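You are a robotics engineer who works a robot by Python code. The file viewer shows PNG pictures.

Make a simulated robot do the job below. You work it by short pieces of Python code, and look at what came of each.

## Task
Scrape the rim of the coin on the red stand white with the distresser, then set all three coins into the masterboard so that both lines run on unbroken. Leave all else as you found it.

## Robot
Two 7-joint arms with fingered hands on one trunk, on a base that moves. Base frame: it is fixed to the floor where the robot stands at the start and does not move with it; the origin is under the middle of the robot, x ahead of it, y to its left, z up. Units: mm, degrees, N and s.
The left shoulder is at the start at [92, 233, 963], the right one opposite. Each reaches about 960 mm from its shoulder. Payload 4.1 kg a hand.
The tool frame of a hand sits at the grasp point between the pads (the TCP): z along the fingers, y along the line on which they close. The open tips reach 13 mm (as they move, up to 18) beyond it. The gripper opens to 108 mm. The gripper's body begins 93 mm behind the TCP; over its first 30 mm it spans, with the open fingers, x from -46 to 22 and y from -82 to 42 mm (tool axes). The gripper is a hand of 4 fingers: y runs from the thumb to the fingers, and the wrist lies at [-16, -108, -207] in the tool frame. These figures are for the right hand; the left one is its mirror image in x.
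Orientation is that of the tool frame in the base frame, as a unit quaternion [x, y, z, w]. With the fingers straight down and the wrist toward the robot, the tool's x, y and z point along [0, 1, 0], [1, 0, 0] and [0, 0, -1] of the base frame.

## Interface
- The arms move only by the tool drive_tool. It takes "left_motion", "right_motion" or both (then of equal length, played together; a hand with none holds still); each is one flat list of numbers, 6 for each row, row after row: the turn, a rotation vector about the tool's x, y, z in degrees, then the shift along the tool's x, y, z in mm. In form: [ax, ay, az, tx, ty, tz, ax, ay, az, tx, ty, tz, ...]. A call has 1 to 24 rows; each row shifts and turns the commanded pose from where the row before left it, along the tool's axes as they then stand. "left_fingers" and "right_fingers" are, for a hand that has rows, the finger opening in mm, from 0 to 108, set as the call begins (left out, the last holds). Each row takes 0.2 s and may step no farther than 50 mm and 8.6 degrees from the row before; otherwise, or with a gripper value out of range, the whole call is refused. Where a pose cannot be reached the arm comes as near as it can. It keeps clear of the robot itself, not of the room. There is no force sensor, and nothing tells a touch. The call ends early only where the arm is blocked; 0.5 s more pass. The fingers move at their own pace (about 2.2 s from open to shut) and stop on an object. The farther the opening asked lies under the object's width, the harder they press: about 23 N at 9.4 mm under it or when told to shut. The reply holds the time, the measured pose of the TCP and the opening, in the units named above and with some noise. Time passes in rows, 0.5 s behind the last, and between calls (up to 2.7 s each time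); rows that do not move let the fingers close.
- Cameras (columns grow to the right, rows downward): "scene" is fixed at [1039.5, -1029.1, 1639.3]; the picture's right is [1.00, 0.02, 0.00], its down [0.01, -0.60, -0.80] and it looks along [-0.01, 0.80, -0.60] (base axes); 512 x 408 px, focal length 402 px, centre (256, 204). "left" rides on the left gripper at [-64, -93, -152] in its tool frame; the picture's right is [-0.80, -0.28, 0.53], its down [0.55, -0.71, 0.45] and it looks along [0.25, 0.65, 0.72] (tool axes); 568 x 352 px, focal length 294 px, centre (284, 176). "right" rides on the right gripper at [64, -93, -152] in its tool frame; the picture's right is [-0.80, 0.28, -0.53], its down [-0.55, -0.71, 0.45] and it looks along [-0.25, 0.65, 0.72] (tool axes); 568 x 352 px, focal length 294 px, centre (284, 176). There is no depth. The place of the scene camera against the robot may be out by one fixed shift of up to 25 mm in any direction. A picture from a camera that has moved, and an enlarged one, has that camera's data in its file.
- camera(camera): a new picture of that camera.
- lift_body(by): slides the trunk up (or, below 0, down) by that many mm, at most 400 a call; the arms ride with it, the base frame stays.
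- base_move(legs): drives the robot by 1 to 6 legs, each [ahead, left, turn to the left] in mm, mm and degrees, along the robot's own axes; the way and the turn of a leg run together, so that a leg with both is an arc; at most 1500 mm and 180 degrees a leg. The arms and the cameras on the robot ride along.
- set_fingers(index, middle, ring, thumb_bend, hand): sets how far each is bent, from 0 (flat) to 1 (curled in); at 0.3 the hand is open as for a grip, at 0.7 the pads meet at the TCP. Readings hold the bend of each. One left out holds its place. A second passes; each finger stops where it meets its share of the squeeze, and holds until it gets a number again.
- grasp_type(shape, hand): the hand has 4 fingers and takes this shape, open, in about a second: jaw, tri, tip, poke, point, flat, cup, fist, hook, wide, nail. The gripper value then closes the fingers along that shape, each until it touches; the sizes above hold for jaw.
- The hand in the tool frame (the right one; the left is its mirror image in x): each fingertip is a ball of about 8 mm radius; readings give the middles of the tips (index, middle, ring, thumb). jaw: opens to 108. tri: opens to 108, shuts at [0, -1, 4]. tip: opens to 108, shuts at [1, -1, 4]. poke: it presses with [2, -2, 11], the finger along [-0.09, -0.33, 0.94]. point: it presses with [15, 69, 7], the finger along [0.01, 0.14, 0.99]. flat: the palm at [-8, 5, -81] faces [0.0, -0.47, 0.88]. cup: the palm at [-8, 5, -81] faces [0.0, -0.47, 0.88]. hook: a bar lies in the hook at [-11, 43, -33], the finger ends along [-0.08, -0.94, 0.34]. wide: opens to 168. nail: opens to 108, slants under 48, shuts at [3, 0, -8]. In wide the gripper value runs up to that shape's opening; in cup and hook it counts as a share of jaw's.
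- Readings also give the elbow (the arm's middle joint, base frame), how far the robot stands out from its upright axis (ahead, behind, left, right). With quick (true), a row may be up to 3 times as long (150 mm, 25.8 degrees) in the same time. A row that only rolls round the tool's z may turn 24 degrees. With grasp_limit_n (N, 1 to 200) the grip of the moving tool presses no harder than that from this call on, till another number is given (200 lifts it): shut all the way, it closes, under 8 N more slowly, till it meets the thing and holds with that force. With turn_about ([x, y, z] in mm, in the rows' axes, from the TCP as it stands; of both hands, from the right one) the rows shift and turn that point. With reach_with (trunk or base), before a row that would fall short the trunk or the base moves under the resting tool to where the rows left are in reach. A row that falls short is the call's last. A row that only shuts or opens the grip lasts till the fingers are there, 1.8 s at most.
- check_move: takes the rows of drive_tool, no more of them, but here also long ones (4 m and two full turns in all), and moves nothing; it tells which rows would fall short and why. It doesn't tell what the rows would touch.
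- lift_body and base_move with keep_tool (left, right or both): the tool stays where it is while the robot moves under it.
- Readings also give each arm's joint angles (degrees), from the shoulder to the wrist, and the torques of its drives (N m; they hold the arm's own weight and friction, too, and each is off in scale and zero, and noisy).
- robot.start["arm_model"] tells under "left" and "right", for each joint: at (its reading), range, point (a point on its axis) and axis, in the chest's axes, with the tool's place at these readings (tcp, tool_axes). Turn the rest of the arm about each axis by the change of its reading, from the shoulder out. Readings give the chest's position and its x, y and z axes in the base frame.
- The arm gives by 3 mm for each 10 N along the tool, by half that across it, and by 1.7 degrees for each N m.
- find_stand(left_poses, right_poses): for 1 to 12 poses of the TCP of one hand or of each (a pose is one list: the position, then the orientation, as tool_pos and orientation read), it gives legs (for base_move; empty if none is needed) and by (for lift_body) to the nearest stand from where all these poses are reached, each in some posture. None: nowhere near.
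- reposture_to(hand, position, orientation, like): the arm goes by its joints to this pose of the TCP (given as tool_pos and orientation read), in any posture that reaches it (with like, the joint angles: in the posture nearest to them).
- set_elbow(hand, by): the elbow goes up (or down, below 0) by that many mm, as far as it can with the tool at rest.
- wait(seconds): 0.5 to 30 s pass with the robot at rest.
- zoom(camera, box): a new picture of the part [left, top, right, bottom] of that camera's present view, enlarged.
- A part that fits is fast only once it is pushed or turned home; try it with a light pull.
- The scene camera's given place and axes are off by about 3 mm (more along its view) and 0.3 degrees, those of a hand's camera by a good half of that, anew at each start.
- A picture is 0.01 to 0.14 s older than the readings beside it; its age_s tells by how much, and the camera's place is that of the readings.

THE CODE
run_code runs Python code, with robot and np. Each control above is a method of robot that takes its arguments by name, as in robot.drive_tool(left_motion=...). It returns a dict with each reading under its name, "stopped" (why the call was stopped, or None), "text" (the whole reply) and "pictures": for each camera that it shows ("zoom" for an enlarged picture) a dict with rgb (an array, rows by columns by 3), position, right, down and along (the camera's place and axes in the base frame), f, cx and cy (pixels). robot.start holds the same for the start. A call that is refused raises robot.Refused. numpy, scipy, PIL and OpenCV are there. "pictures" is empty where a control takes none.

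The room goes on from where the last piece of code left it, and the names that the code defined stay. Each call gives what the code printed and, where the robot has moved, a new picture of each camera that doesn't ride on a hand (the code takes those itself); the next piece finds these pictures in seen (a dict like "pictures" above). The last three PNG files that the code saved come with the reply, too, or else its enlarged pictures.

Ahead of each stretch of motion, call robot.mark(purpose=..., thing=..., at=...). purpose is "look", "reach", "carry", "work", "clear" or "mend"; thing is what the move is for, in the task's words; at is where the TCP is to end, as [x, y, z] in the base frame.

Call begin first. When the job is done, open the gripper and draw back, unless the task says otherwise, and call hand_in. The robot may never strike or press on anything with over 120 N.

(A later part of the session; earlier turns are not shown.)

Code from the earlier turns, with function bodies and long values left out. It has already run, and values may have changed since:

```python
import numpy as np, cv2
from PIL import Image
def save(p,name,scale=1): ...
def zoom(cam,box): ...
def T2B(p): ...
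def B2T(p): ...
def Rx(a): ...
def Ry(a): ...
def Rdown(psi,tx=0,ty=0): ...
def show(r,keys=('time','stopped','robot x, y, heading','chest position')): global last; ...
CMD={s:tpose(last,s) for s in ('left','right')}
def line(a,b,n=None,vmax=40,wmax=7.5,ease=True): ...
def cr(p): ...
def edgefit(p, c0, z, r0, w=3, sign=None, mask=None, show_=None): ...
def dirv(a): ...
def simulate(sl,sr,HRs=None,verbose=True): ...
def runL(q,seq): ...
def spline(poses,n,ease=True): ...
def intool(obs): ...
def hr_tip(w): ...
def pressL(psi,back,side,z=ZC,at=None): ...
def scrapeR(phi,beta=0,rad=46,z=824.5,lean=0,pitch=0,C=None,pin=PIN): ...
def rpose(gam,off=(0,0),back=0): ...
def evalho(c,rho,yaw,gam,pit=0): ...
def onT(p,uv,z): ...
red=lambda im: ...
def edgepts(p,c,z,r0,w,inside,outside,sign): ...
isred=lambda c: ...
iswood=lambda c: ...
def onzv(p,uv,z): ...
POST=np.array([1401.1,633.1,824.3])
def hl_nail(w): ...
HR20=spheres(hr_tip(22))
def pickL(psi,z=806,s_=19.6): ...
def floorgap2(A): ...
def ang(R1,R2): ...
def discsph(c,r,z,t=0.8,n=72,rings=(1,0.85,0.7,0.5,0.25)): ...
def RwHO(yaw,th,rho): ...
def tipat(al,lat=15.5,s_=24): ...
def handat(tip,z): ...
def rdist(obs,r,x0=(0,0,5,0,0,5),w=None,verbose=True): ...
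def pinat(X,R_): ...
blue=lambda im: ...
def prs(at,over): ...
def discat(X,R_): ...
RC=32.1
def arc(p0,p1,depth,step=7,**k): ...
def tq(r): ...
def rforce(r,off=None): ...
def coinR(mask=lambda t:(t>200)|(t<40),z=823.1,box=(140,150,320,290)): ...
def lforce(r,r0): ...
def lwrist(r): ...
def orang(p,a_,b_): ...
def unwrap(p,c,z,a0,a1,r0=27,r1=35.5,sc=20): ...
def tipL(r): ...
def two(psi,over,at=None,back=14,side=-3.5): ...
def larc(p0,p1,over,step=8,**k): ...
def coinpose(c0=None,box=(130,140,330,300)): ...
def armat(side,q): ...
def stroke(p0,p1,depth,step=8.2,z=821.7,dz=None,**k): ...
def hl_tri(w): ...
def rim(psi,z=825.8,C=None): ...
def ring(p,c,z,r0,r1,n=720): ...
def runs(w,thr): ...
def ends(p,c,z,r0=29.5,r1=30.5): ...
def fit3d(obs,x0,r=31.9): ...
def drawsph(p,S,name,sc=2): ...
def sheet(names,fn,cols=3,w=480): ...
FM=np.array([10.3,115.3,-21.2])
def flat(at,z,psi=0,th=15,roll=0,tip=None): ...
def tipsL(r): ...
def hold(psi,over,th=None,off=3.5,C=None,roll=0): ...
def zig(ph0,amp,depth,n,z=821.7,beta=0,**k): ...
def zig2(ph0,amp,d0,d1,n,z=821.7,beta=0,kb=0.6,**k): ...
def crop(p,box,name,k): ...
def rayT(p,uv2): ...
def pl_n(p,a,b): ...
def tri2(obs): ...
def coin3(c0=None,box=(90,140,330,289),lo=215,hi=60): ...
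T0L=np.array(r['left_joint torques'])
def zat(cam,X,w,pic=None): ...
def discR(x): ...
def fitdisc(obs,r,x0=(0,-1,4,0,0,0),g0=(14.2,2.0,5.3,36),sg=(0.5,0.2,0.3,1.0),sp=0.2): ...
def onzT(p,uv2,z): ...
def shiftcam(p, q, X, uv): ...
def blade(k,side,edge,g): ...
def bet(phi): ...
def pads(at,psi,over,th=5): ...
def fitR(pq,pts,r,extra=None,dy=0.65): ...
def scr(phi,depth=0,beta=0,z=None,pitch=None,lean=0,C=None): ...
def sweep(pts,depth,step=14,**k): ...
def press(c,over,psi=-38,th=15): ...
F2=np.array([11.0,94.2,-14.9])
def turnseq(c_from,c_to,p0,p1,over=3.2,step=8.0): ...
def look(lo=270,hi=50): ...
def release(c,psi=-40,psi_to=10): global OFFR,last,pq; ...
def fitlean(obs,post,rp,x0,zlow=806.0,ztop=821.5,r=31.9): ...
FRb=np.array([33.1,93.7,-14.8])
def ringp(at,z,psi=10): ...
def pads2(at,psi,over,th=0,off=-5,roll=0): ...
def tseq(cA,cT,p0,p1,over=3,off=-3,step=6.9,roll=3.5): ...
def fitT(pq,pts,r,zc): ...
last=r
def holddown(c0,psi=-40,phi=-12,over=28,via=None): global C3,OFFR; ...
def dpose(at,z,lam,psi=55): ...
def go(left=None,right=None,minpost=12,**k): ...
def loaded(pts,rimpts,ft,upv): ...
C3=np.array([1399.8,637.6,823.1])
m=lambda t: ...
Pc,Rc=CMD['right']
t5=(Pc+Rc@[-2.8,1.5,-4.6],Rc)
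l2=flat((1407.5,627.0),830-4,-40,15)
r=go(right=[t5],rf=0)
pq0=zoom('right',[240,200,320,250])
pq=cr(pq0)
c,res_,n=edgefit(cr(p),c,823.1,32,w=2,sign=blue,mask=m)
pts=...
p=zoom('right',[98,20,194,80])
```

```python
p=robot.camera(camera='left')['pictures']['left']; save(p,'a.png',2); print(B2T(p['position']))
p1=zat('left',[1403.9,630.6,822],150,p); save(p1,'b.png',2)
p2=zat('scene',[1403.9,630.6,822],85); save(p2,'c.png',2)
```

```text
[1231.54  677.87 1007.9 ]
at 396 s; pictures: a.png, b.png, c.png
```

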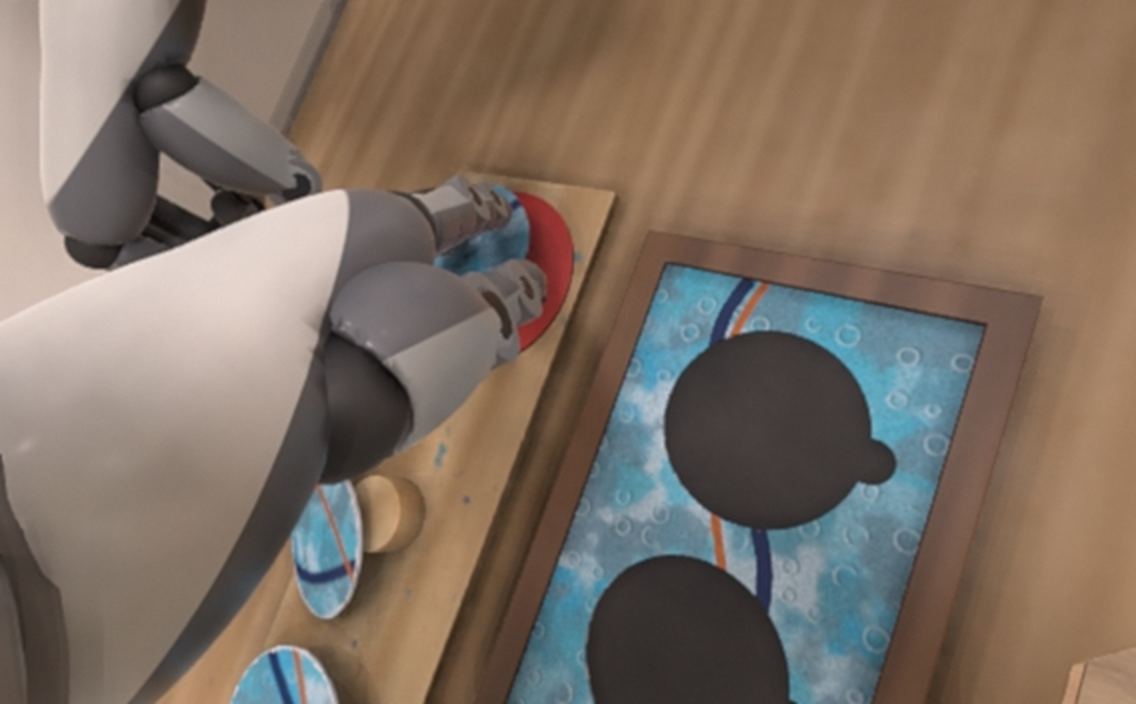

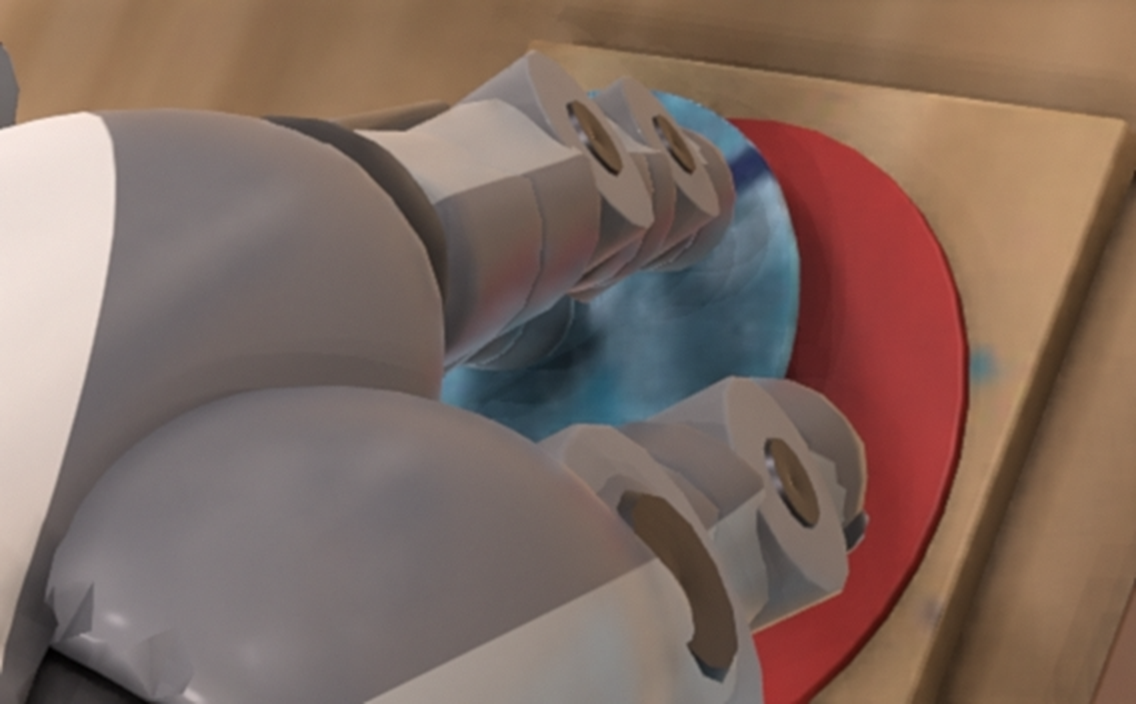

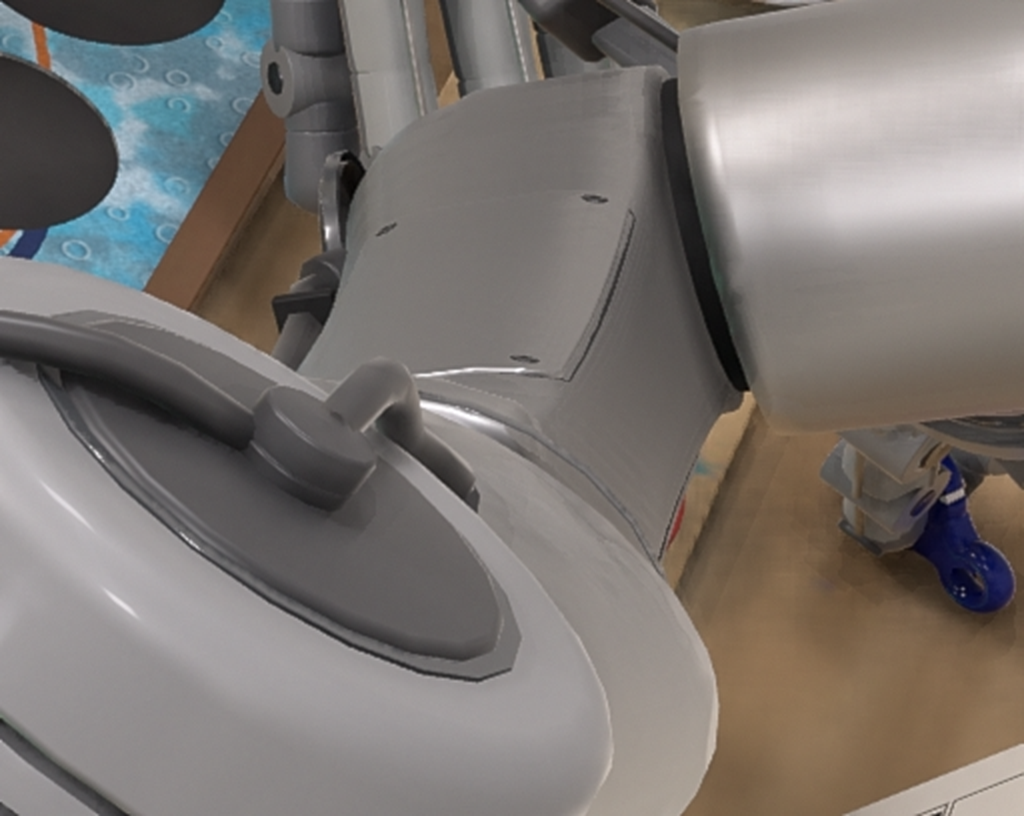

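```python
p=zoom('scene',[380,285,512,408]); im=Image.fromarray(p['rgb']).rotate(80,expand=True,resample=Image.BICUBIC); im.resize((im.width*2,im.height*2),Image.LANCZOS).save('a.png')
p=zoom('scene',[0,10,120,110]); save(p,'b.png',2)
print(robot.start['pictures'].keys(), [k for k in robot.start.keys()])
save(robot.start['pictures']['scene'],'c.png',2)
```

```text
dict_keys(['scene', 'right', 'left']) ['stopped', 'text', 'time', 'left_tool_pos', 'left_orientation', 'left_gripper_width', 'left_shape', 'left_bend', 'left_fingertips', 'left_joint angles', 'left_joint torques', 'left_elbow', 'right_tool_pos', 'right_orientation', 'right_gripper_width', 'right_shape', 'right_bend', 'right_fingertips', 'right_joint angles', 'right_joint torques', 'right_elbow', 'trunk travel left (down, up)', 'robot x, y, heading', 'stands out', 'chest position', 'chest axes', 'pictures', 'arm_model']
at 396 s; pictures: a.png, b.png, c.png
```

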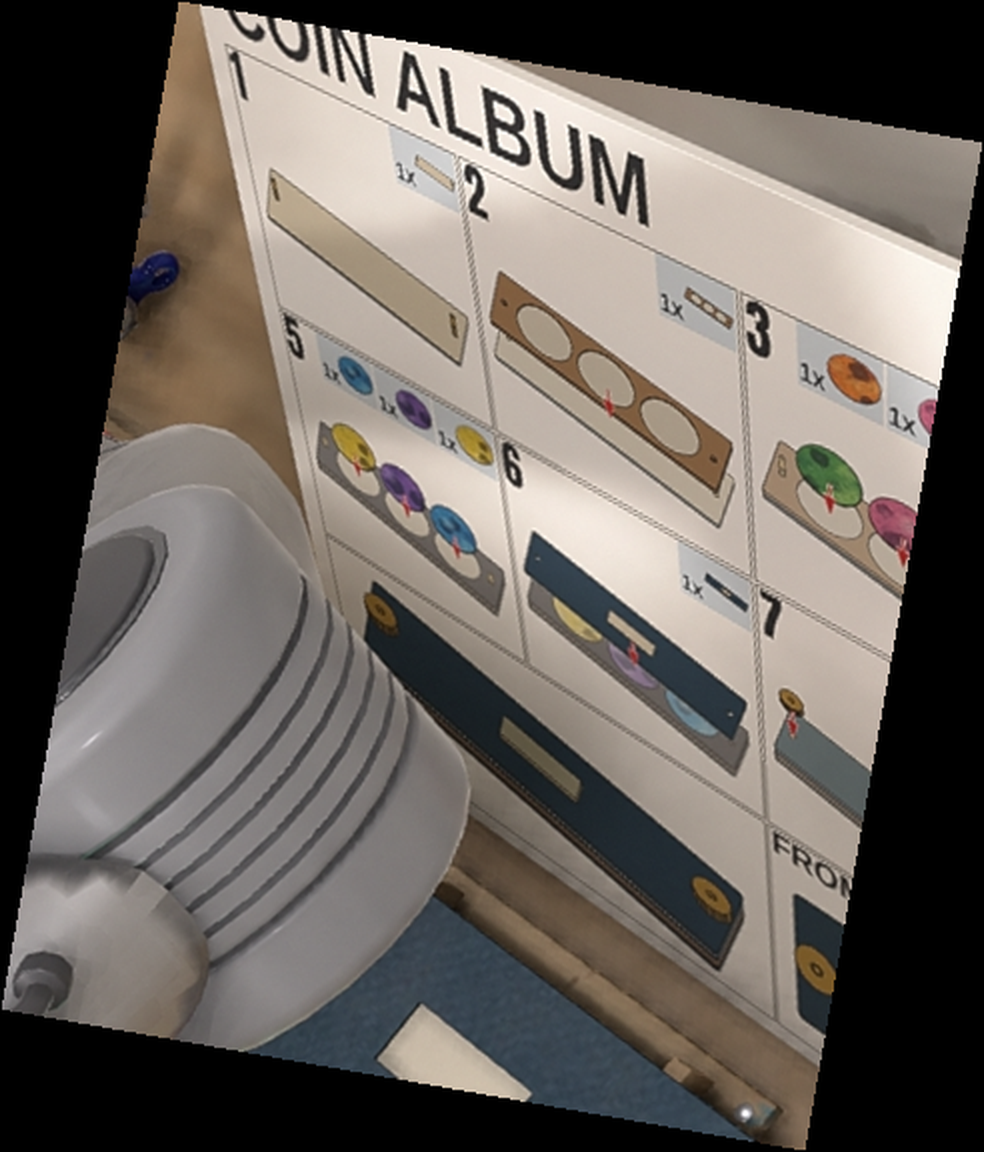

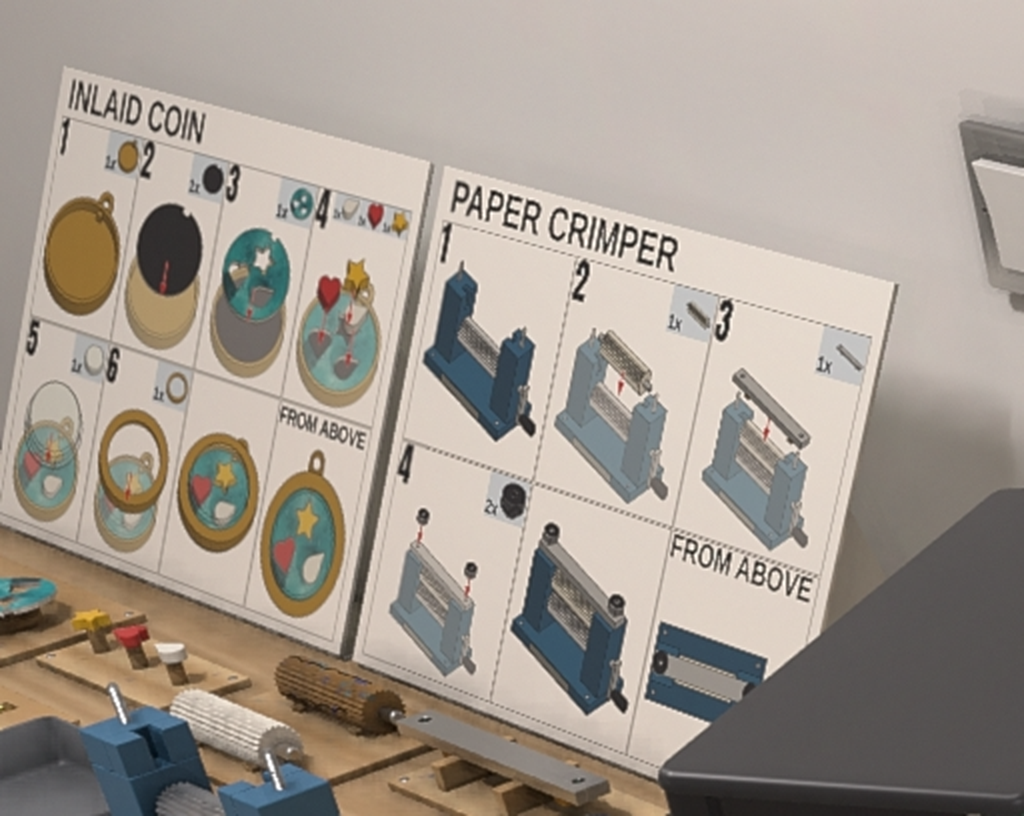

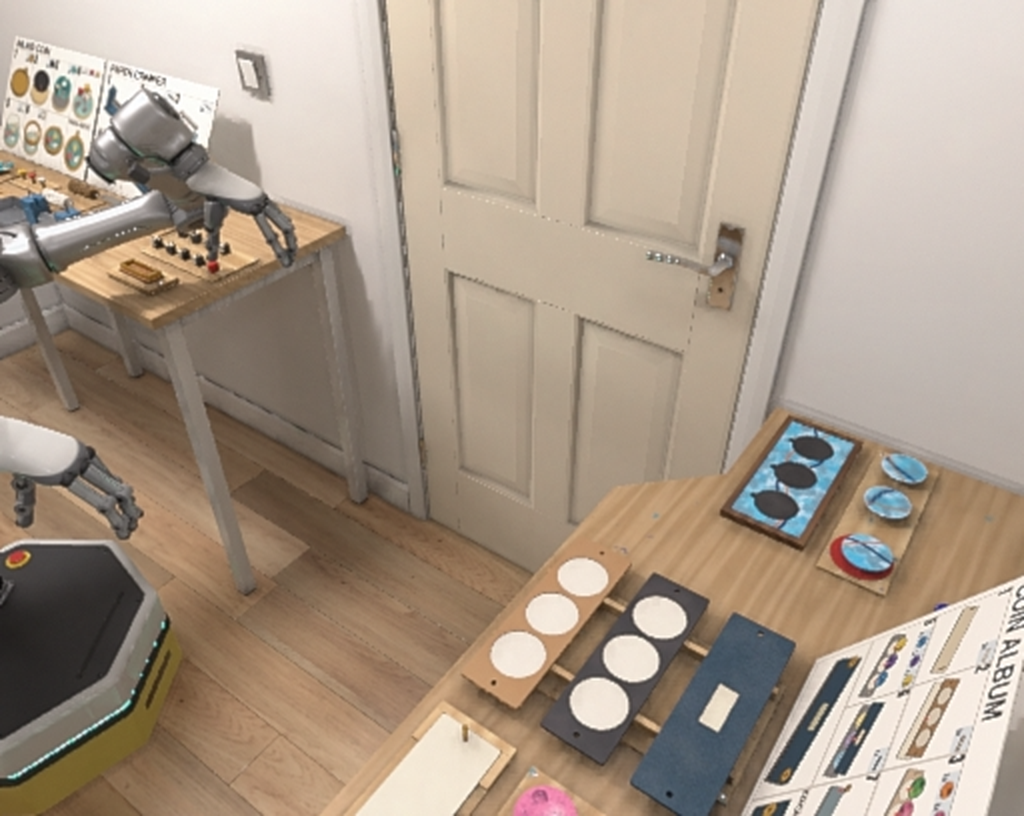

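```python
cA=np.array([1403.9,630.6]); cT=np.array([1398.5,635.0])
print(CMD['left'][0], press((1407.5,626.5),4,-40)[0])
sl=[pads2(cA,p,3,off=-3,roll=3.5) for p in (-40,-30,-20,-10,2,-10,-20,-30,-40,-50,-58)]
o=simulate(sl,[CMD['right']],HR20)
print(runL(np.array(last['left_joint angles']),sl))
print(tipsL(last))
```

```text
[1311.36  694.22  835.36] [1310.68  694.24  835.36]
hands, Lwall, Lposter, Rwall, Rposter, eL, eR, Lelbow v,z, Relbow z, q6L, q6R
[[  27   98  163   69   22    0    0  708  898 1121  -87  -27]
 [  30  128  161   69   22    0    0  679  883 1121  -86  -27]
 [  30  161  160   69   22    0    0  647  871 1121  -86  -27]
 [  28  187  160   69   22    0    0  613  864 1121  -86  -27]
 [  28  187  161   69   22    0    0  572  860 1121  -86  -27]
 [  28  187  160   69   22    0    0  613  864 1121  -86  -27]
 [  30  161  160   69   22    0    0  646  871 1121  -86  -27]
 [  30  128  161   69   22    0    0  676  882 1121  -87  -27]
 [  27   98  163   69   22    0    0  702  896 1121  -88  -27]
 [  24   72  166   69   22    0    0  723  914 1121  -89  -27]
 [  22   55  169   69   22    0    0  737  930 1121  -91  -27]]
[[ 23  14 -18 105  42 -87 -32   0 926 708 898  98 105]
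 [ 19  11 -19 109  32 -86 -23   0 914 679 883 128 129]
 [ 16   7 -21 112  21 -86 -15   0 906 647 871 161 157]
 [ 14   3 -23 113  10 -86  -7   0 903 613 864 196 188]
 [ 12  -3 -26 112  -3 -86   3   0 904 572 860 239 228]
 [ 14   3 -23 113  10 -86  -6   0 903 613 864 196 188]
 [ 16   7 -21 112  21 -86 -15   0 906 646 871 161 157]
 [ 19  10 -19 109  32 -87 -24   0 915 676 882 128 130]
 [ 23  13 -17 105  42 -88 -33   0 928 702 896  98 108]
 [ 27  16 -17  99  50 -89 -43   0 946 723 914  72  91]
 [ 31  17 -17  93  56 -91 -51   0 965 737 930  55  80]]
[[1385.5  614.   836.4]
 [1407.5  626.5  829.5]
 [1416.   649.8  835.4]
 [1348.   643.7  852.6]]
at 396 s; pictures: none, as the robot has not moved
```

```python
c_=(1407.5,626.5)
robot.mark(purpose='reach',thing='coin on the red stand',at=list(T2B(pads2(cA,0,3,off=-3,roll=3.5)[0])))
sl=[press(c_,0,-40),press(c_,-5,-40)]+line(press(c_,-5,-40),pads2(cA,0,-9,off=-3,roll=3.5),wmax=8.2)
r=go(left=sl)
r=robot.set_fingers(hand='left',middle=0,index=0.09,ring=0.09); show(r); print(tipsL(r))
p=zoom('right',[40,190,260,352]); save(p,'a.png',2)
c,res_,n=edgefit(cr(p),[1403.9,630.6],823.1,32,w=4,sign=blue,mask=lambda t:(t>300)|(t<70)); print(c,res_,n,ends(cr(p),c,823.1))
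```

```text
left elbow at end [905 610 864] least gap to wall/handle 117 99 ik err 0
{'time': 398.7, 'stopped': None}
left T [1305.24  619.56  825.  ] psi 0.3 z [ -0.1   6.4 -99.8] w 0.0 q [ 18.  13. -38. 116.   6. -86.  20.] elbow [897. 677. 879.]
right T [1481.73  662.72  819.4 ] psi 59.6 z [ -9.9  17.5 -98. ] w 2.8 q [ 67.  32. -89.  80.  43. -28.  60.] elbow [1385.  207. 1122.]
left err [-1.46 -0.97  1.54] [0.14 0.02 0.35]
{'time': 400.0, 'stopped': None, 'robot x, y, heading': [869.5, -219.1, -7.3], 'chest position': [874.3, -219.3, 1229.9]}
left T [1305.29  619.84  825.  ] psi 0.1 z [  0.2   6.4 -99.8] w 27.2 q [ 18.  13. -38. 116.   6. -86.  20.] elbow [897. 677. 879.]
right T [1481.73  662.72  819.4 ] psi 59.6 z [ -9.9  17.5 -98. ] w 2.8 q [ 67.  32. -89.  80.  43. -28.  60.] elbow [1385.  207. 1122.]
[[1397.5  608.1  838.9]
 [1419.9  629.3  847.1]
 [1400.6  651.3  843.5]
 [1359.4  603.8  854.2]]
[1402.77  632.92   32.19] 0.05683447528449648 38 {'orange': [(65.5, 6.0), (306.9, 3.0)], 'blue': [(38.5, 10.5), (176.1, 4.0)]}
at 400 s; pictures: scene, a.png
```

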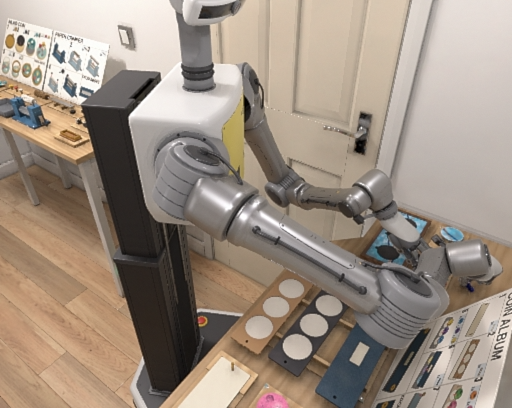

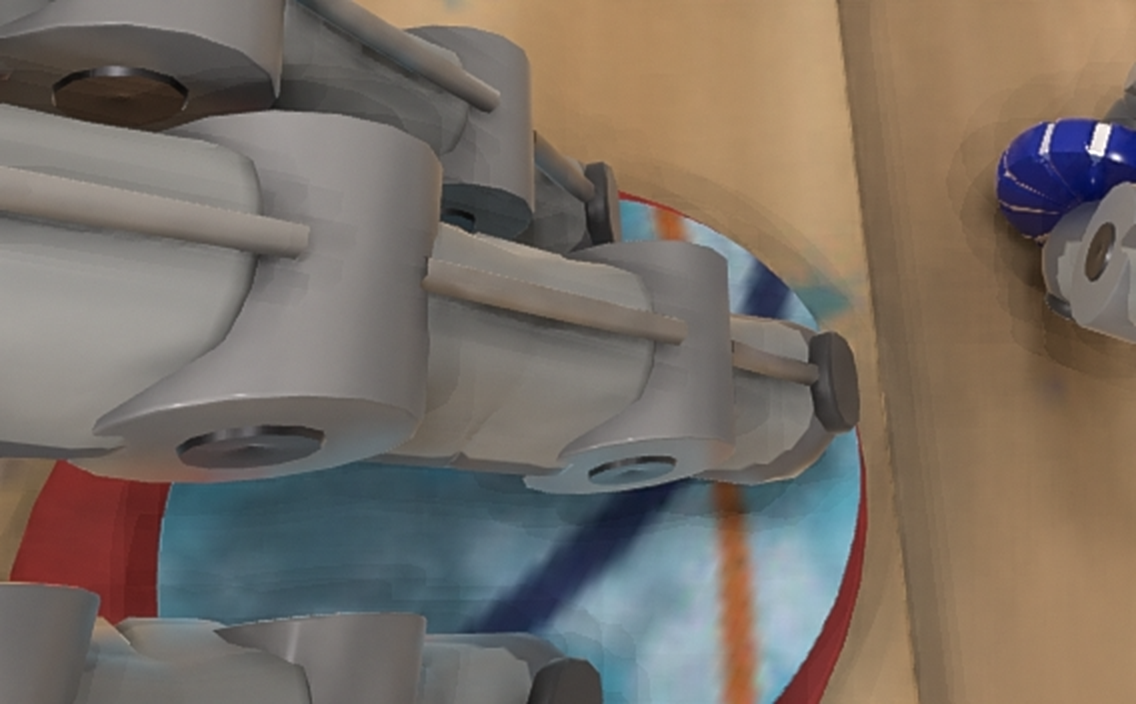

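```python
print(last['left_bend'],last['left_fingertips'],F2,FM,FRb)
for ro in (-3.5,0,3.5):
    P,R=pads2(cA,0,3,off=-3,roll=ro); print(ro,(P+np.array(last['left_fingertips'])@R.T).round(1).tolist())
r=robot.wait(seconds=0.5); print(r['left_bend'],r['left_fingertips']); last=r
```

```text
[0.08, 0.0, 0.09, 0.31] [[-11.0, 92.2, -14.4], [10.7, 114.7, -21.2], [32.4, 95.4, -16.2], [-14.2, 54.2, -30.1]] [ 11.   94.2 -14.9] [ 10.3 115.3 -21.2] [ 33.1  93.7 -14.8]
-3.5 [[1398.9, 608.6, 827.8], [1421.4, 630.7, 833.3], [1402.1, 652.0, 827.0], [1360.9, 606.4, 843.7]]
0 [[1398.9, 608.6, 826.5], [1421.4, 630.3, 833.3], [1402.1, 652.0, 828.3], [1360.9, 605.4, 842.2]]
3.5 [[1398.9, 608.7, 825.2], [1421.4, 629.9, 833.3], [1402.1, 651.9, 829.6], [1360.9, 604.5, 840.6]]
[0.08, 0.0, 0.09, 0.31] [[-11.0, 92.2, -14.4], [10.7, 114.7, -21.2], [32.4, 95.4, -16.2], [-14.2, 54.2, -30.1]]
at 401 s; pictures: scene
```

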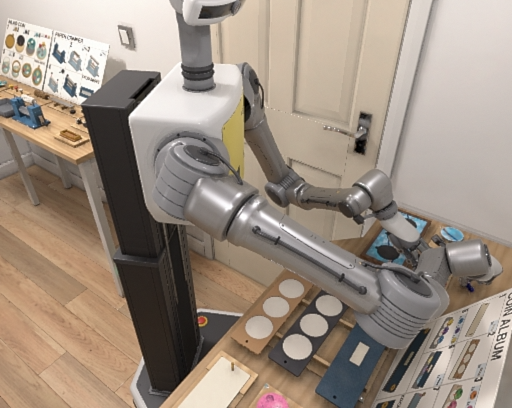

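```python
cA=np.array([1402.8,632.5])
robot.mark(purpose='work',thing='coin on the red stand',at=list(T2B(pads2(cT,-48,3,off=-3,roll=1)[0])))
r=go(left=line(CMD['left'],pads2(cA,0,3,off=-3,roll=1),n=3)); print(tipsL(r),r['left_bend'])
p=zoom('right',[40,190,260,352]); save(p,'a.png',2)
c,res_,n=edgefit(cr(p),cA,823.1,32,w=4,sign=blue,mask=lambda t:(t>300)|(t<70)); print(c,res_,n,ends(cr(p),c,823.1))
```

```text
left elbow at end [893 678 876] least gap to wall/handle 180 167 ik err 0
{'time': 401.6, 'stopped': None}
left T [1305.3  620.7  812.7] psi 0.0 z [   0.7    2.1 -100. ] w 30.2 q [ 17.  13. -36. 115.   8. -84.  20.] elbow [890. 679. 877.]
right T [1481.81  662.77  819.3 ] psi 59.6 z [ -9.9  17.5 -98. ] w 2.8 q [ 67.  32. -89.  80.  43. -28.  60.] elbow [1385.  207. 1122.]
left err [-0.3  -1.07  0.79] [ 0.22 -0.38  0.04]
[[1401.4  607.8  830.9]
 [1419.9  631.   834.9]
 [1400.6  652.8  830.2]
 [1359.3  605.9  842.9]] [0.05, 0.0, 0.09, 0.31]
[1403.31  633.17   32.33] 0.029316684542138205 39 {'orange': [(67.8, 6.0), (309.3, 6.0)], 'blue': [(40.9, 10.5), (178.5, 11.0), (188.0, 2.5)]}
at 402 s; pictures: scene, a.png
```

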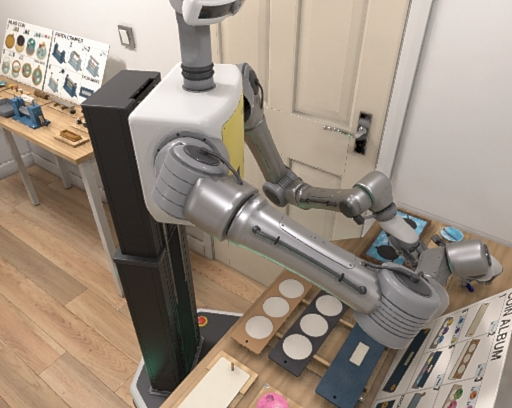

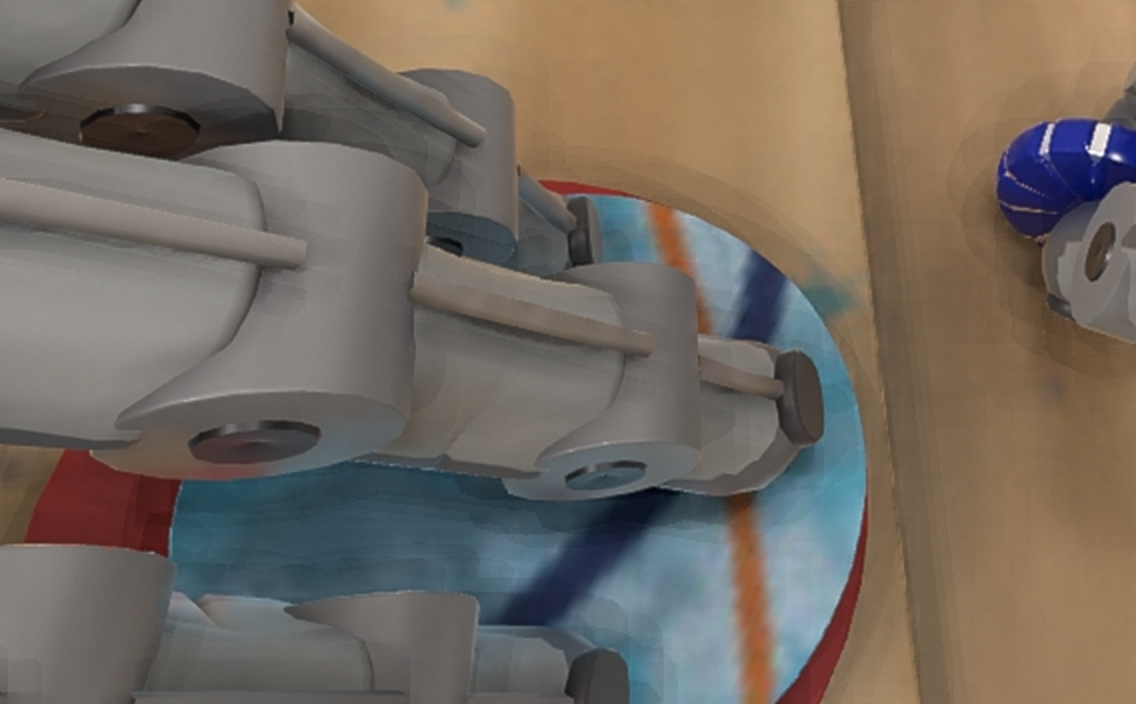

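```python
def seecoin(c0,lo=300,hi=70,box=(40,190,260,352),name='a.png'):
    p=zoom('right',list(box)); save(p,name,2)
    m=lambda t:(t>lo)|(t<hi)
    c,res_,n=edgefit(cr(p),c0,823.1,32,w=4,sign=blue,mask=m); c,res_,n=edgefit(cr(p),c,823.1,32,w=2,sign=blue,mask=m); print(c,round(res_,2),n,ends(cr(p),c,823.1)); return c
cT=np.array([1400.5,633.5])
r=go(left=tseq(cA,cT,0,-48,roll=2)); print(tipsL(r),r['left_bend'])
c=seecoin(cT,lo=310,hi=50)
```

```text
left elbow at end [925 798 954] least gap to wall/handle 61 32 ik err 0
Traceback (most recent call last):
  File "code281", line 6, in <module>
    r=go(left=tseq(cA,cT,0,-48,roll=2)); print(tipsL(r),r['left_bend'])
  File "code261", line 12, in go
    return _go2(left=left,right=right,**k)
  File "code232", line 8, in go
    assert g>=mingap, 'elbow too near the wall or handle'
           ^^^^^^^^^
AssertionError: elbow too near the wall or handle
at 402 s; pictures: none, as the robot has not moved
```

```python
r=robot.set_elbow(hand='left',by=-50); show(r); print(tipsL(r))
print(runL(np.array(last['left_joint angles']),tseq(cA,cT,0,-48,roll=2)))
```

```text
{'time': 402.7, 'stopped': None, 'robot x, y, heading': [869.5, -219.1, -7.3], 'chest position': [874.0, -219.3, 1229.7]}
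left T [1305.11  620.44  812.8 ] psi 0.2 z [   0.7    2.1 -100. ] w 28.3 q [ 12.  -0. -26. 114.   2. -86.   4.] elbow [898. 589. 860.]
right T [1481.73  662.72  819.4 ] psi 59.7 z [ -9.9  17.5 -98. ] w 2.8 q [ 67.  32. -89.  80.  43. -28.  60.] elbow [1387.  208. 1122.]
[[1399.   608.5  828.9]
 [1419.6  631.1  835. ]
 [1398.7  652.1  829.3]
 [1359.2  605.8  843. ]]
[[ 13   2 -25 113   7 -86  -1   0 900 609 862 206 195]
 [ 15   5 -23 113  15 -86  -6   0 901 632 866 182 173]
 [ 17   9 -21 112  24 -86 -13   0 904 657 873 155 149]
 [ 19  12 -20 110  33 -86 -20   0 910 682 883 127 126]
 [ 22  14 -18 106  41 -87 -28   0 920 703 894 103 108]
 [ 24  16 -18 103  47 -88 -34   0 930 719 905  84  94]
 [ 27  17 -18 100  51 -88 -40   0 940 730 914  71  85]]
at 403 s; pictures: scene
```

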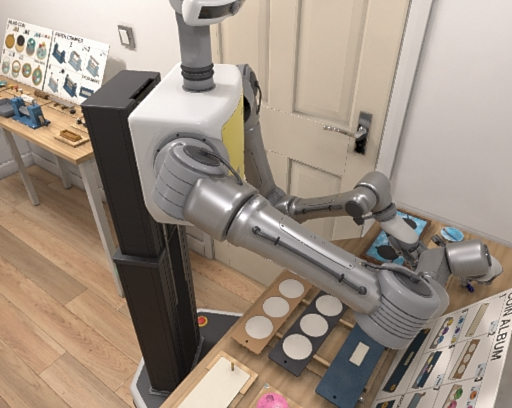

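```python
r=go(left=tseq(cA,cT,0,-48,roll=2)); print(tipsL(r),r['left_bend'])
c=seecoin(cT,lo=310,hi=50)
```

```text
left elbow at end [940 730 914] least gap to wall/handle 71 85 ik err 0
{'time': 404.6, 'stopped': None}
left T [1327.89  698.35  814.5 ] psi -47.9 z [  2.6   1.8 -99.9] w 27.5 q [ 28.  24. -24. 102.  56. -82. -35.] elbow [924. 766. 934.]
right T [1481.64  663.02  819.4 ] psi 59.6 z [ -9.9  17.5 -98. ] w 2.8 q [ 67.  32. -89.  80.  43. -28.  60.] elbow [1384.  206. 1119.]
left err [ 0.22 -0.38  2.77] [-0.29 -0.02  0.06]
[[1382.   621.6  828.9]
 [1412.1  620.   836.5]
 [1414.1  650.7  831.1]
 [1352.9  648.1  844.4]] [0.09, 0.0, 0.09, 0.31]
[1402.74  631.36   32.53] 0.03 31 {'orange': [(37.3, 6.0)], 'blue': [(10.6, 11.0), (135.3, 1.5)]}
at 405 s; pictures: scene, a.png
```

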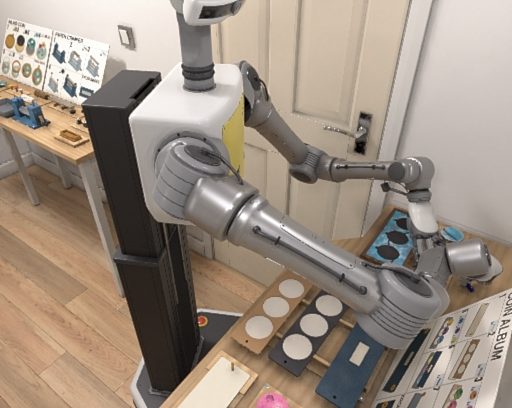

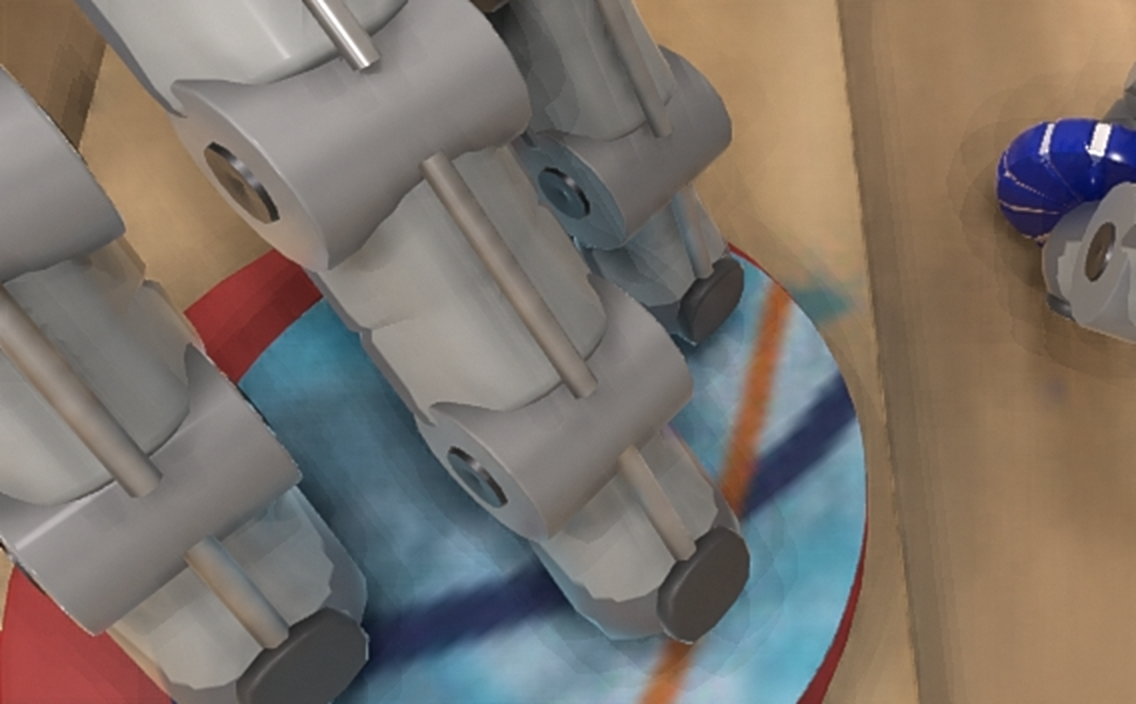

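```python
cA=c[:2].copy()
sl=[pads2(cT,-48,-2,off=-3,roll=2),pads2(cT,-47,-7,off=-3,roll=2)]+line(pads2(cT,-47,-7,off=-3,roll=2),pads2(cA,0,-6,off=-3,roll=1),wmax=8.3)
r=go(left=sl); print(tipsL(r),r['left_bend'])
```

```text
left elbow at end [900 633 866] least gap to wall/handle 71 59 ik err 0
{'time': 407.5, 'stopped': None}
left T [1305.54  619.64  820.7 ] psi 0.2 z [  -0.2    1.7 -100. ] w 27.5 q [ 17.  13. -35. 116.   9. -85.  19.] elbow [893. 674. 877.]
right T [1481.9   662.83  819.3 ] psi 59.6 z [ -9.9  17.5 -98. ] w 2.8 q [ 67.  32. -89.  80.  43. -28.  60.] elbow [1383.  210. 1122.]
left err [ 0.   -0.97 -0.21] [-0.02  0.13  0.19]
[[1399.5  607.1  835.3]
 [1420.3  630.4  841.8]
 [1398.8  652.5  836. ]
 [1359.9  605.1  850.4]] [0.09, 0.0, 0.09, 0.3]
at 408 s; pictures: scene
```

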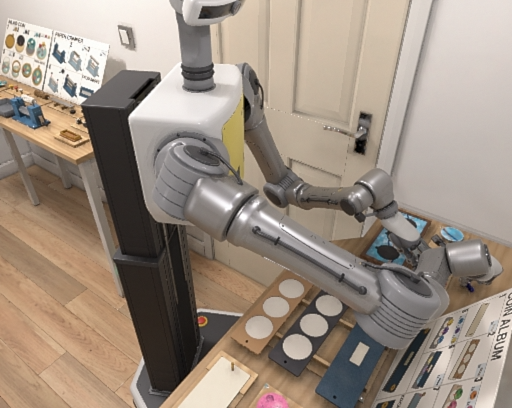

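```python
r=robot.set_elbow(hand='left',by=-50); last=r
c=seecoin(cA,lo=300,hi=70); cA=c[:2].copy(); cT=np.array([1399.0,634.5])
def tseq2(cA,cT,p0,p1,o0=3,o1=5.5,off=-3,step=6.9,roll=1):
    n=int(np.ceil(abs(p1-p0)/step)); t=np.arange(1,n+1)/n; t=0.6*t+0.4*(3*t**2-2*t**3)
    return [pads2(np.array(cA[:2])+(np.array(cT[:2])-cA[:2])*k,p0+(p1-p0)*k,o0+(o1-o0)*k,off=off,roll=roll) for k in t]
sl=line(CMD['left'],pads2(cA,0,3.5,off=-3,roll=1),n=3)+tseq2(cA,cT,0,-48,3.5,5.5)
r=go(left=sl); print(tipsL(r),r['left_bend'])
c=seecoin(cT,lo=310,hi=50)
```

```text
[1402.32  632.07   32.06] 0.05 39 {'orange': [(36.9, 6.0)], 'blue': [(5.8, 3.5), (168.9, 3.0)]}
left elbow at end [942 728 914] least gap to wall/handle 68 86 ik err 0
{'time': 411.1, 'stopped': None}
left T [1324.87  698.33  810.8 ] psi -48.0 z [   1.5    1.  -100. ] w 32.0 q [ 29.  26. -26. 102.  59. -80. -33.] elbow [923. 781. 939.]
right T [1481.61  663.24  819.4 ] psi 59.7 z [ -9.9  17.5 -98. ] w 2.8 q [ 67.  32. -89.  80.  43. -28.  60.] elbow [1386.  206. 1119.]
left err [-1.11 -1.22  1.39] [-0.12 -0.14 -0.05]
[[1382.1  615.8  832.4]
 [1409.2  620.   832.6]
 [1412.6  648.7  829.5]
 [1350.1  648.2  840.8]] [0.03, 0.0, 0.08, 0.3]
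[1400.14  629.66   31.86] 0.07 29 {'orange': [(358.5, 6.0)], 'blue': [(132.9, 2.0), (330.9, 9.0)]}
at 411 s; pictures: scene, a.png
```

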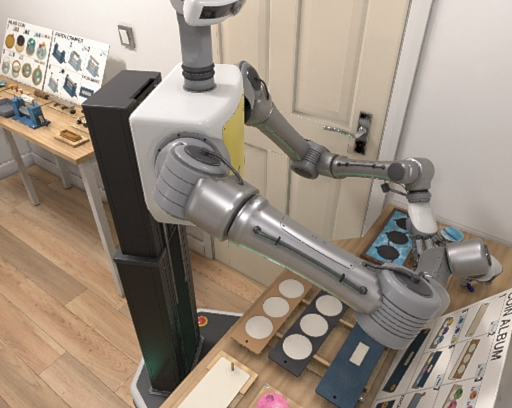

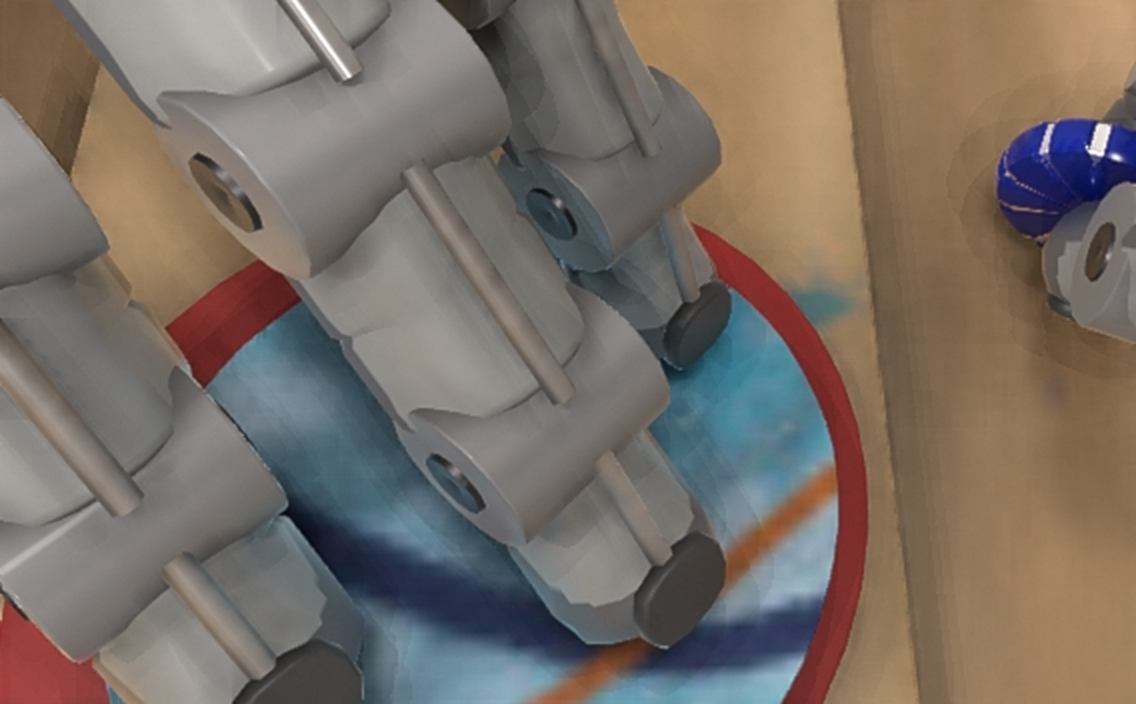

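```python
c2=cT+np.array([-0.5,3.0])
sl=[pads2(cT+(c2-cT)*k,-48,o_,off=-3,roll=1) for k,o_ in [(0.5,5),(1,4.2),(1,3),(1,1.5),(1,0),(1,-2),(1,-5)]]+line(pads2(c2,-48,-5,off=-3,roll=1),press((1400,633),-14,-40),n=3)
r=go(left=sl); print(tipsL(r),r['left_bend'])
r=robot.grasp_type(hand='left',shape='flat'); show(r); print(tipsL(r),r['left_bend'])
c=seecoin((1400,632),lo=310,hi=50)
```

```text
left elbow at end [957 789 962] least gap to wall/handle 64 36 ik err 0
{'time': 413.7, 'stopped': None}
left T [1303.67  699.17  854.9 ] psi -39.7 z [-19.8  17.  -96.5] w 31.5 q [ 34.  27. -31. 108.  51. -95. -14.] elbow [956. 792. 963.]
right T [1481.73  663.08  819.4 ] psi 59.7 z [ -9.9  17.5 -98. ] w 2.8 q [ 67.  32. -89.  80.  43. -28.  60.] elbow [1386.  206. 1119.]
left err [-0.19 -1.05  1.54] [ 0.29 -0.03  0.24]
[[1375.   626.4  848.8]
 [1399.9  633.1  845.4]
 [1397.   664.   845. ]
 [1340.8  649.7  869.7]] [0.03, 0.0, 0.09, 0.3]
{'time': 414.6, 'stopped': None, 'robot x, y, heading': [869.5, -219.1, -7.3], 'chest position': [875.9, -218.3, 1229.4]}
left T [1303.61  699.25  854.9 ] psi -39.7 z [-20.   16.9 -96.5] w 0.0 q [ 34.  27. -31. 108.  52. -95. -14.] elbow [956. 792. 963.]
right T [1481.64  663.02  819.4 ] psi 59.6 z [ -9.9  17.5 -98. ] w 2.8 q [ 67.  32. -89.  80.  43. -28.  60.] elbow [1386.  206. 1119.]
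[[1374.1  624.5  849.1]
 [1399.8  633.2  845.4]
 [1409.4  656.   852.2]
 [1340.8  649.8  869.7]] [0.02, 0.0, 0.0, 0.3]
[1400.35  630.98   31.89] 0.07 30 {'orange': [(357.9, 6.0)], 'blue': [(330.5, 8.5)]}
at 415 s; pictures: scene, a.png
```

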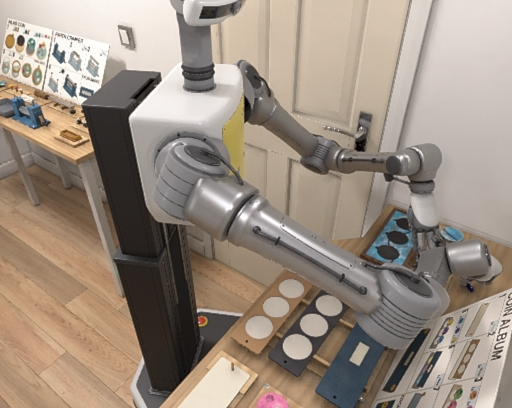

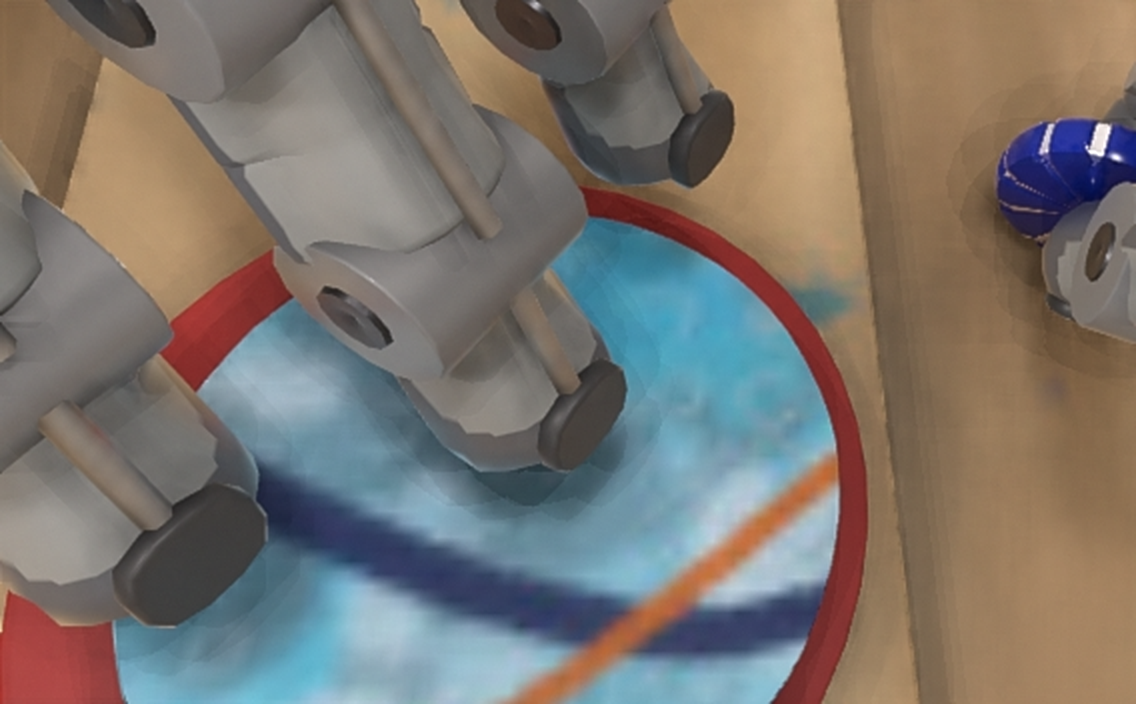

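```python
r=robot.set_elbow(hand='left',by=-50); show(r)
NOTCH=np.array([20.1,0.3,6.8]); YAW=0.5; PIT=-6; ZN=823.0; LEAN=4
def scr(phi,depth=0,beta=0,z=None,pitch=None,lean=None,C=None):
    C=C3 if C is None else C
    R_=Rdown(phi+90+beta-YAW)@Ry(LEAN if lean is None else lean)@Rx(PIT if pitch is None else pitch); c=C+(RC-depth)*dirv(phi); c[2]=ZN if z is None else z
    return c-R_@NOTCH,R_
C3=np.array([1403.2,629,823.1])
print(scr(-5,-6)[0],CMD['right'][0])
o=simulate([press((1400.3,631.5),28,-40)],sweep([12,-99],5,step=14),HR20)
```

```text
{'time': 415.8, 'stopped': None, 'robot x, y, heading': [869.5, -219.1, -7.3], 'chest position': [875.9, -218.6, 1229.5]}
left T [1304.14  699.01  854.6 ] psi -39.6 z [-19.9  16.5 -96.6] w 0.0 q [  30.    9.  -15.  105.   35. -109.  -29.] elbow [976. 689. 915.]
right T [1481.7   662.94  819.4 ] psi 59.7 z [ -9.9  17.5 -98. ] w 2.8 q [ 67.  32. -89.  80.  43. -28.  60.] elbow [1386.  206. 1119.]
[1461.48  622.71  828.31] [1483.12  662.33  818.99]
hands, Lwall, Lposter, Rwall, Rposter, eL, eR, Lelbow v,z, Relbow z, q6L, q6R
[[  33  108  180   78    8    0    0  687  905 1157 -103  -24]
 [  39  108  180  104   15    0    0  687  905 1108 -103  -32]
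 [  45  108  180  115   42    0    0  687  905 1060 -103  -45]
 [  46  108  180  127   68    0    0  687  905 1025 -103  -60]
 [  42  108  180  144   91    0    0  687  905  998 -103  -75]
 [  36  108  180  159   97    0    0  687  905  982 -103  -86]
 [  32  108  180  167   97    0    0  687  905  972 -103  -93]
 [  28  108  180  173   99    0    0  687  905  966 -103  -99]]
at 416 s; pictures: scene
```

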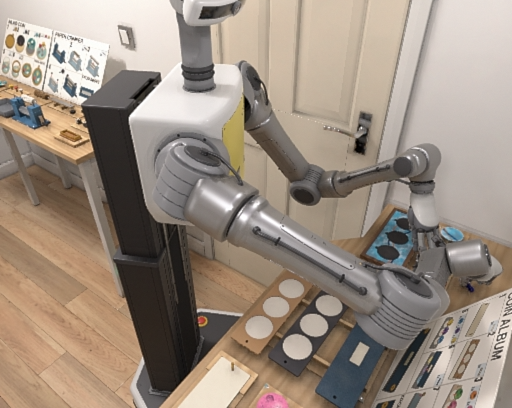

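```python
for L_ in (0,2,4):
    LEAN=L_
    sr=spline([CMD['right'],(CMD['right'][0]+[0,0,13],CMD['right'][1]),scr(-15,-12,z=826),scr(-15,-6)],8)+sweep([-15,8,-99,8],5,step=14)
    o=simulate([press((1400.3,631.5),28,-40)],sr,HR20,verbose=False); print(L_,o[:,4].round().astype(int),o[:,9].round().astype(int))
```

```text
0 [ 26  27  26  24  19  17  19  24  20  17  19  33  61  82  98 103 104 106 104 103  98  82  61  33  19  14] [1129 1133 1138 1143 1147 1151 1153 1149 1187 1198 1150 1108 1071 1043 1020 1006  996  990  996 1006 1019 1042 1071 1109 1147 1156]
2 [ 26  26  24  22  15  11  13  17  15  11  14  26  55  76  99 101 101 103 101 101  99  76  55  26  14   8] [1129 1133 1139 1144 1149 1154 1157 1152 1197 1176 1140 1096 1056 1026 1002  988  978  972  978  988 1001 1025 1056 1094 1123 1126]
4 [26 26 23 19 11  6  6 11 10 12 10 20 48 71 94 97 97 99 97 97 94 71 48 20 10 12] [1128 1133 1140 1146 1152 1157 1161 1156 1209 1253 1223 1180 1144 1121 1100 1086 1075 1066 1075 1086 1100 1121 1148 1189 1223 1234]
at 416 s; pictures: none, as the robot has not moved
```

```python
LEAN=0
Pn,Rn=CMD['right']
holddown((1400.3,631.3),psi=-40,phi=-20,over=28,via=[(Pn+[0,0,13],Rn),scr(-20,-16,z=826.5)])
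```

```text
least gap hands 46.0 right to wall/poster 69.0 21.0 right elbow z 1129.0
left elbow at end [963 687 905] least gap to wall/handle 109 120 ik err 0
{'time': 418.5, 'stopped': None}
left T [1300.32  702.09  821.6 ] psi -39.5 z [-12.3  12.2 -98.5] w 0.0 q [ 26.  15. -19. 105.  40. -98. -28.] elbow [940. 715. 911.]
right T [1455.    608.92  830.2 ] psi 69.2 z [  3.9   9.1 -99.5] w 2.8 q [ 66.  39. -91.  94.  33. -34.  57.] elbow [1394.  161. 1134.]
left err [ 0.92 -0.07 10.24] [-2.53 -4.47  0.3 ]
right err [-2.47  0.63  0.47] [-0.37 -0.12 -0.35]
[[1378.1  620.8  834.5]
 [1400.6  632.7  827.6]
 [1406.8  660.3  829.5]
 [1336.2  653.5  841.7]] [0.0, 0.0, 0.0, 0.3] [ -7.42   0.91  -6.05 -11.01  -0.49  -2.9    0.  ]
coin [1401.11  629.11   32.07] 0.08 {'orange': [(235.7, 5.0), (357.8, 6.0)], 'blue': [(63.4, 1.5), (122.0, 3.0), (127.1, 1.5), (204.6, 3.0), (331.2, 9.0)]}
[[ 26.  32.  37.  38.  38.  33.  29.  25.]
 [ 19.  30.  58.  80. 100. 100. 102. 105.]]
at 419 s; pictures: scene, a.png, r.png
```

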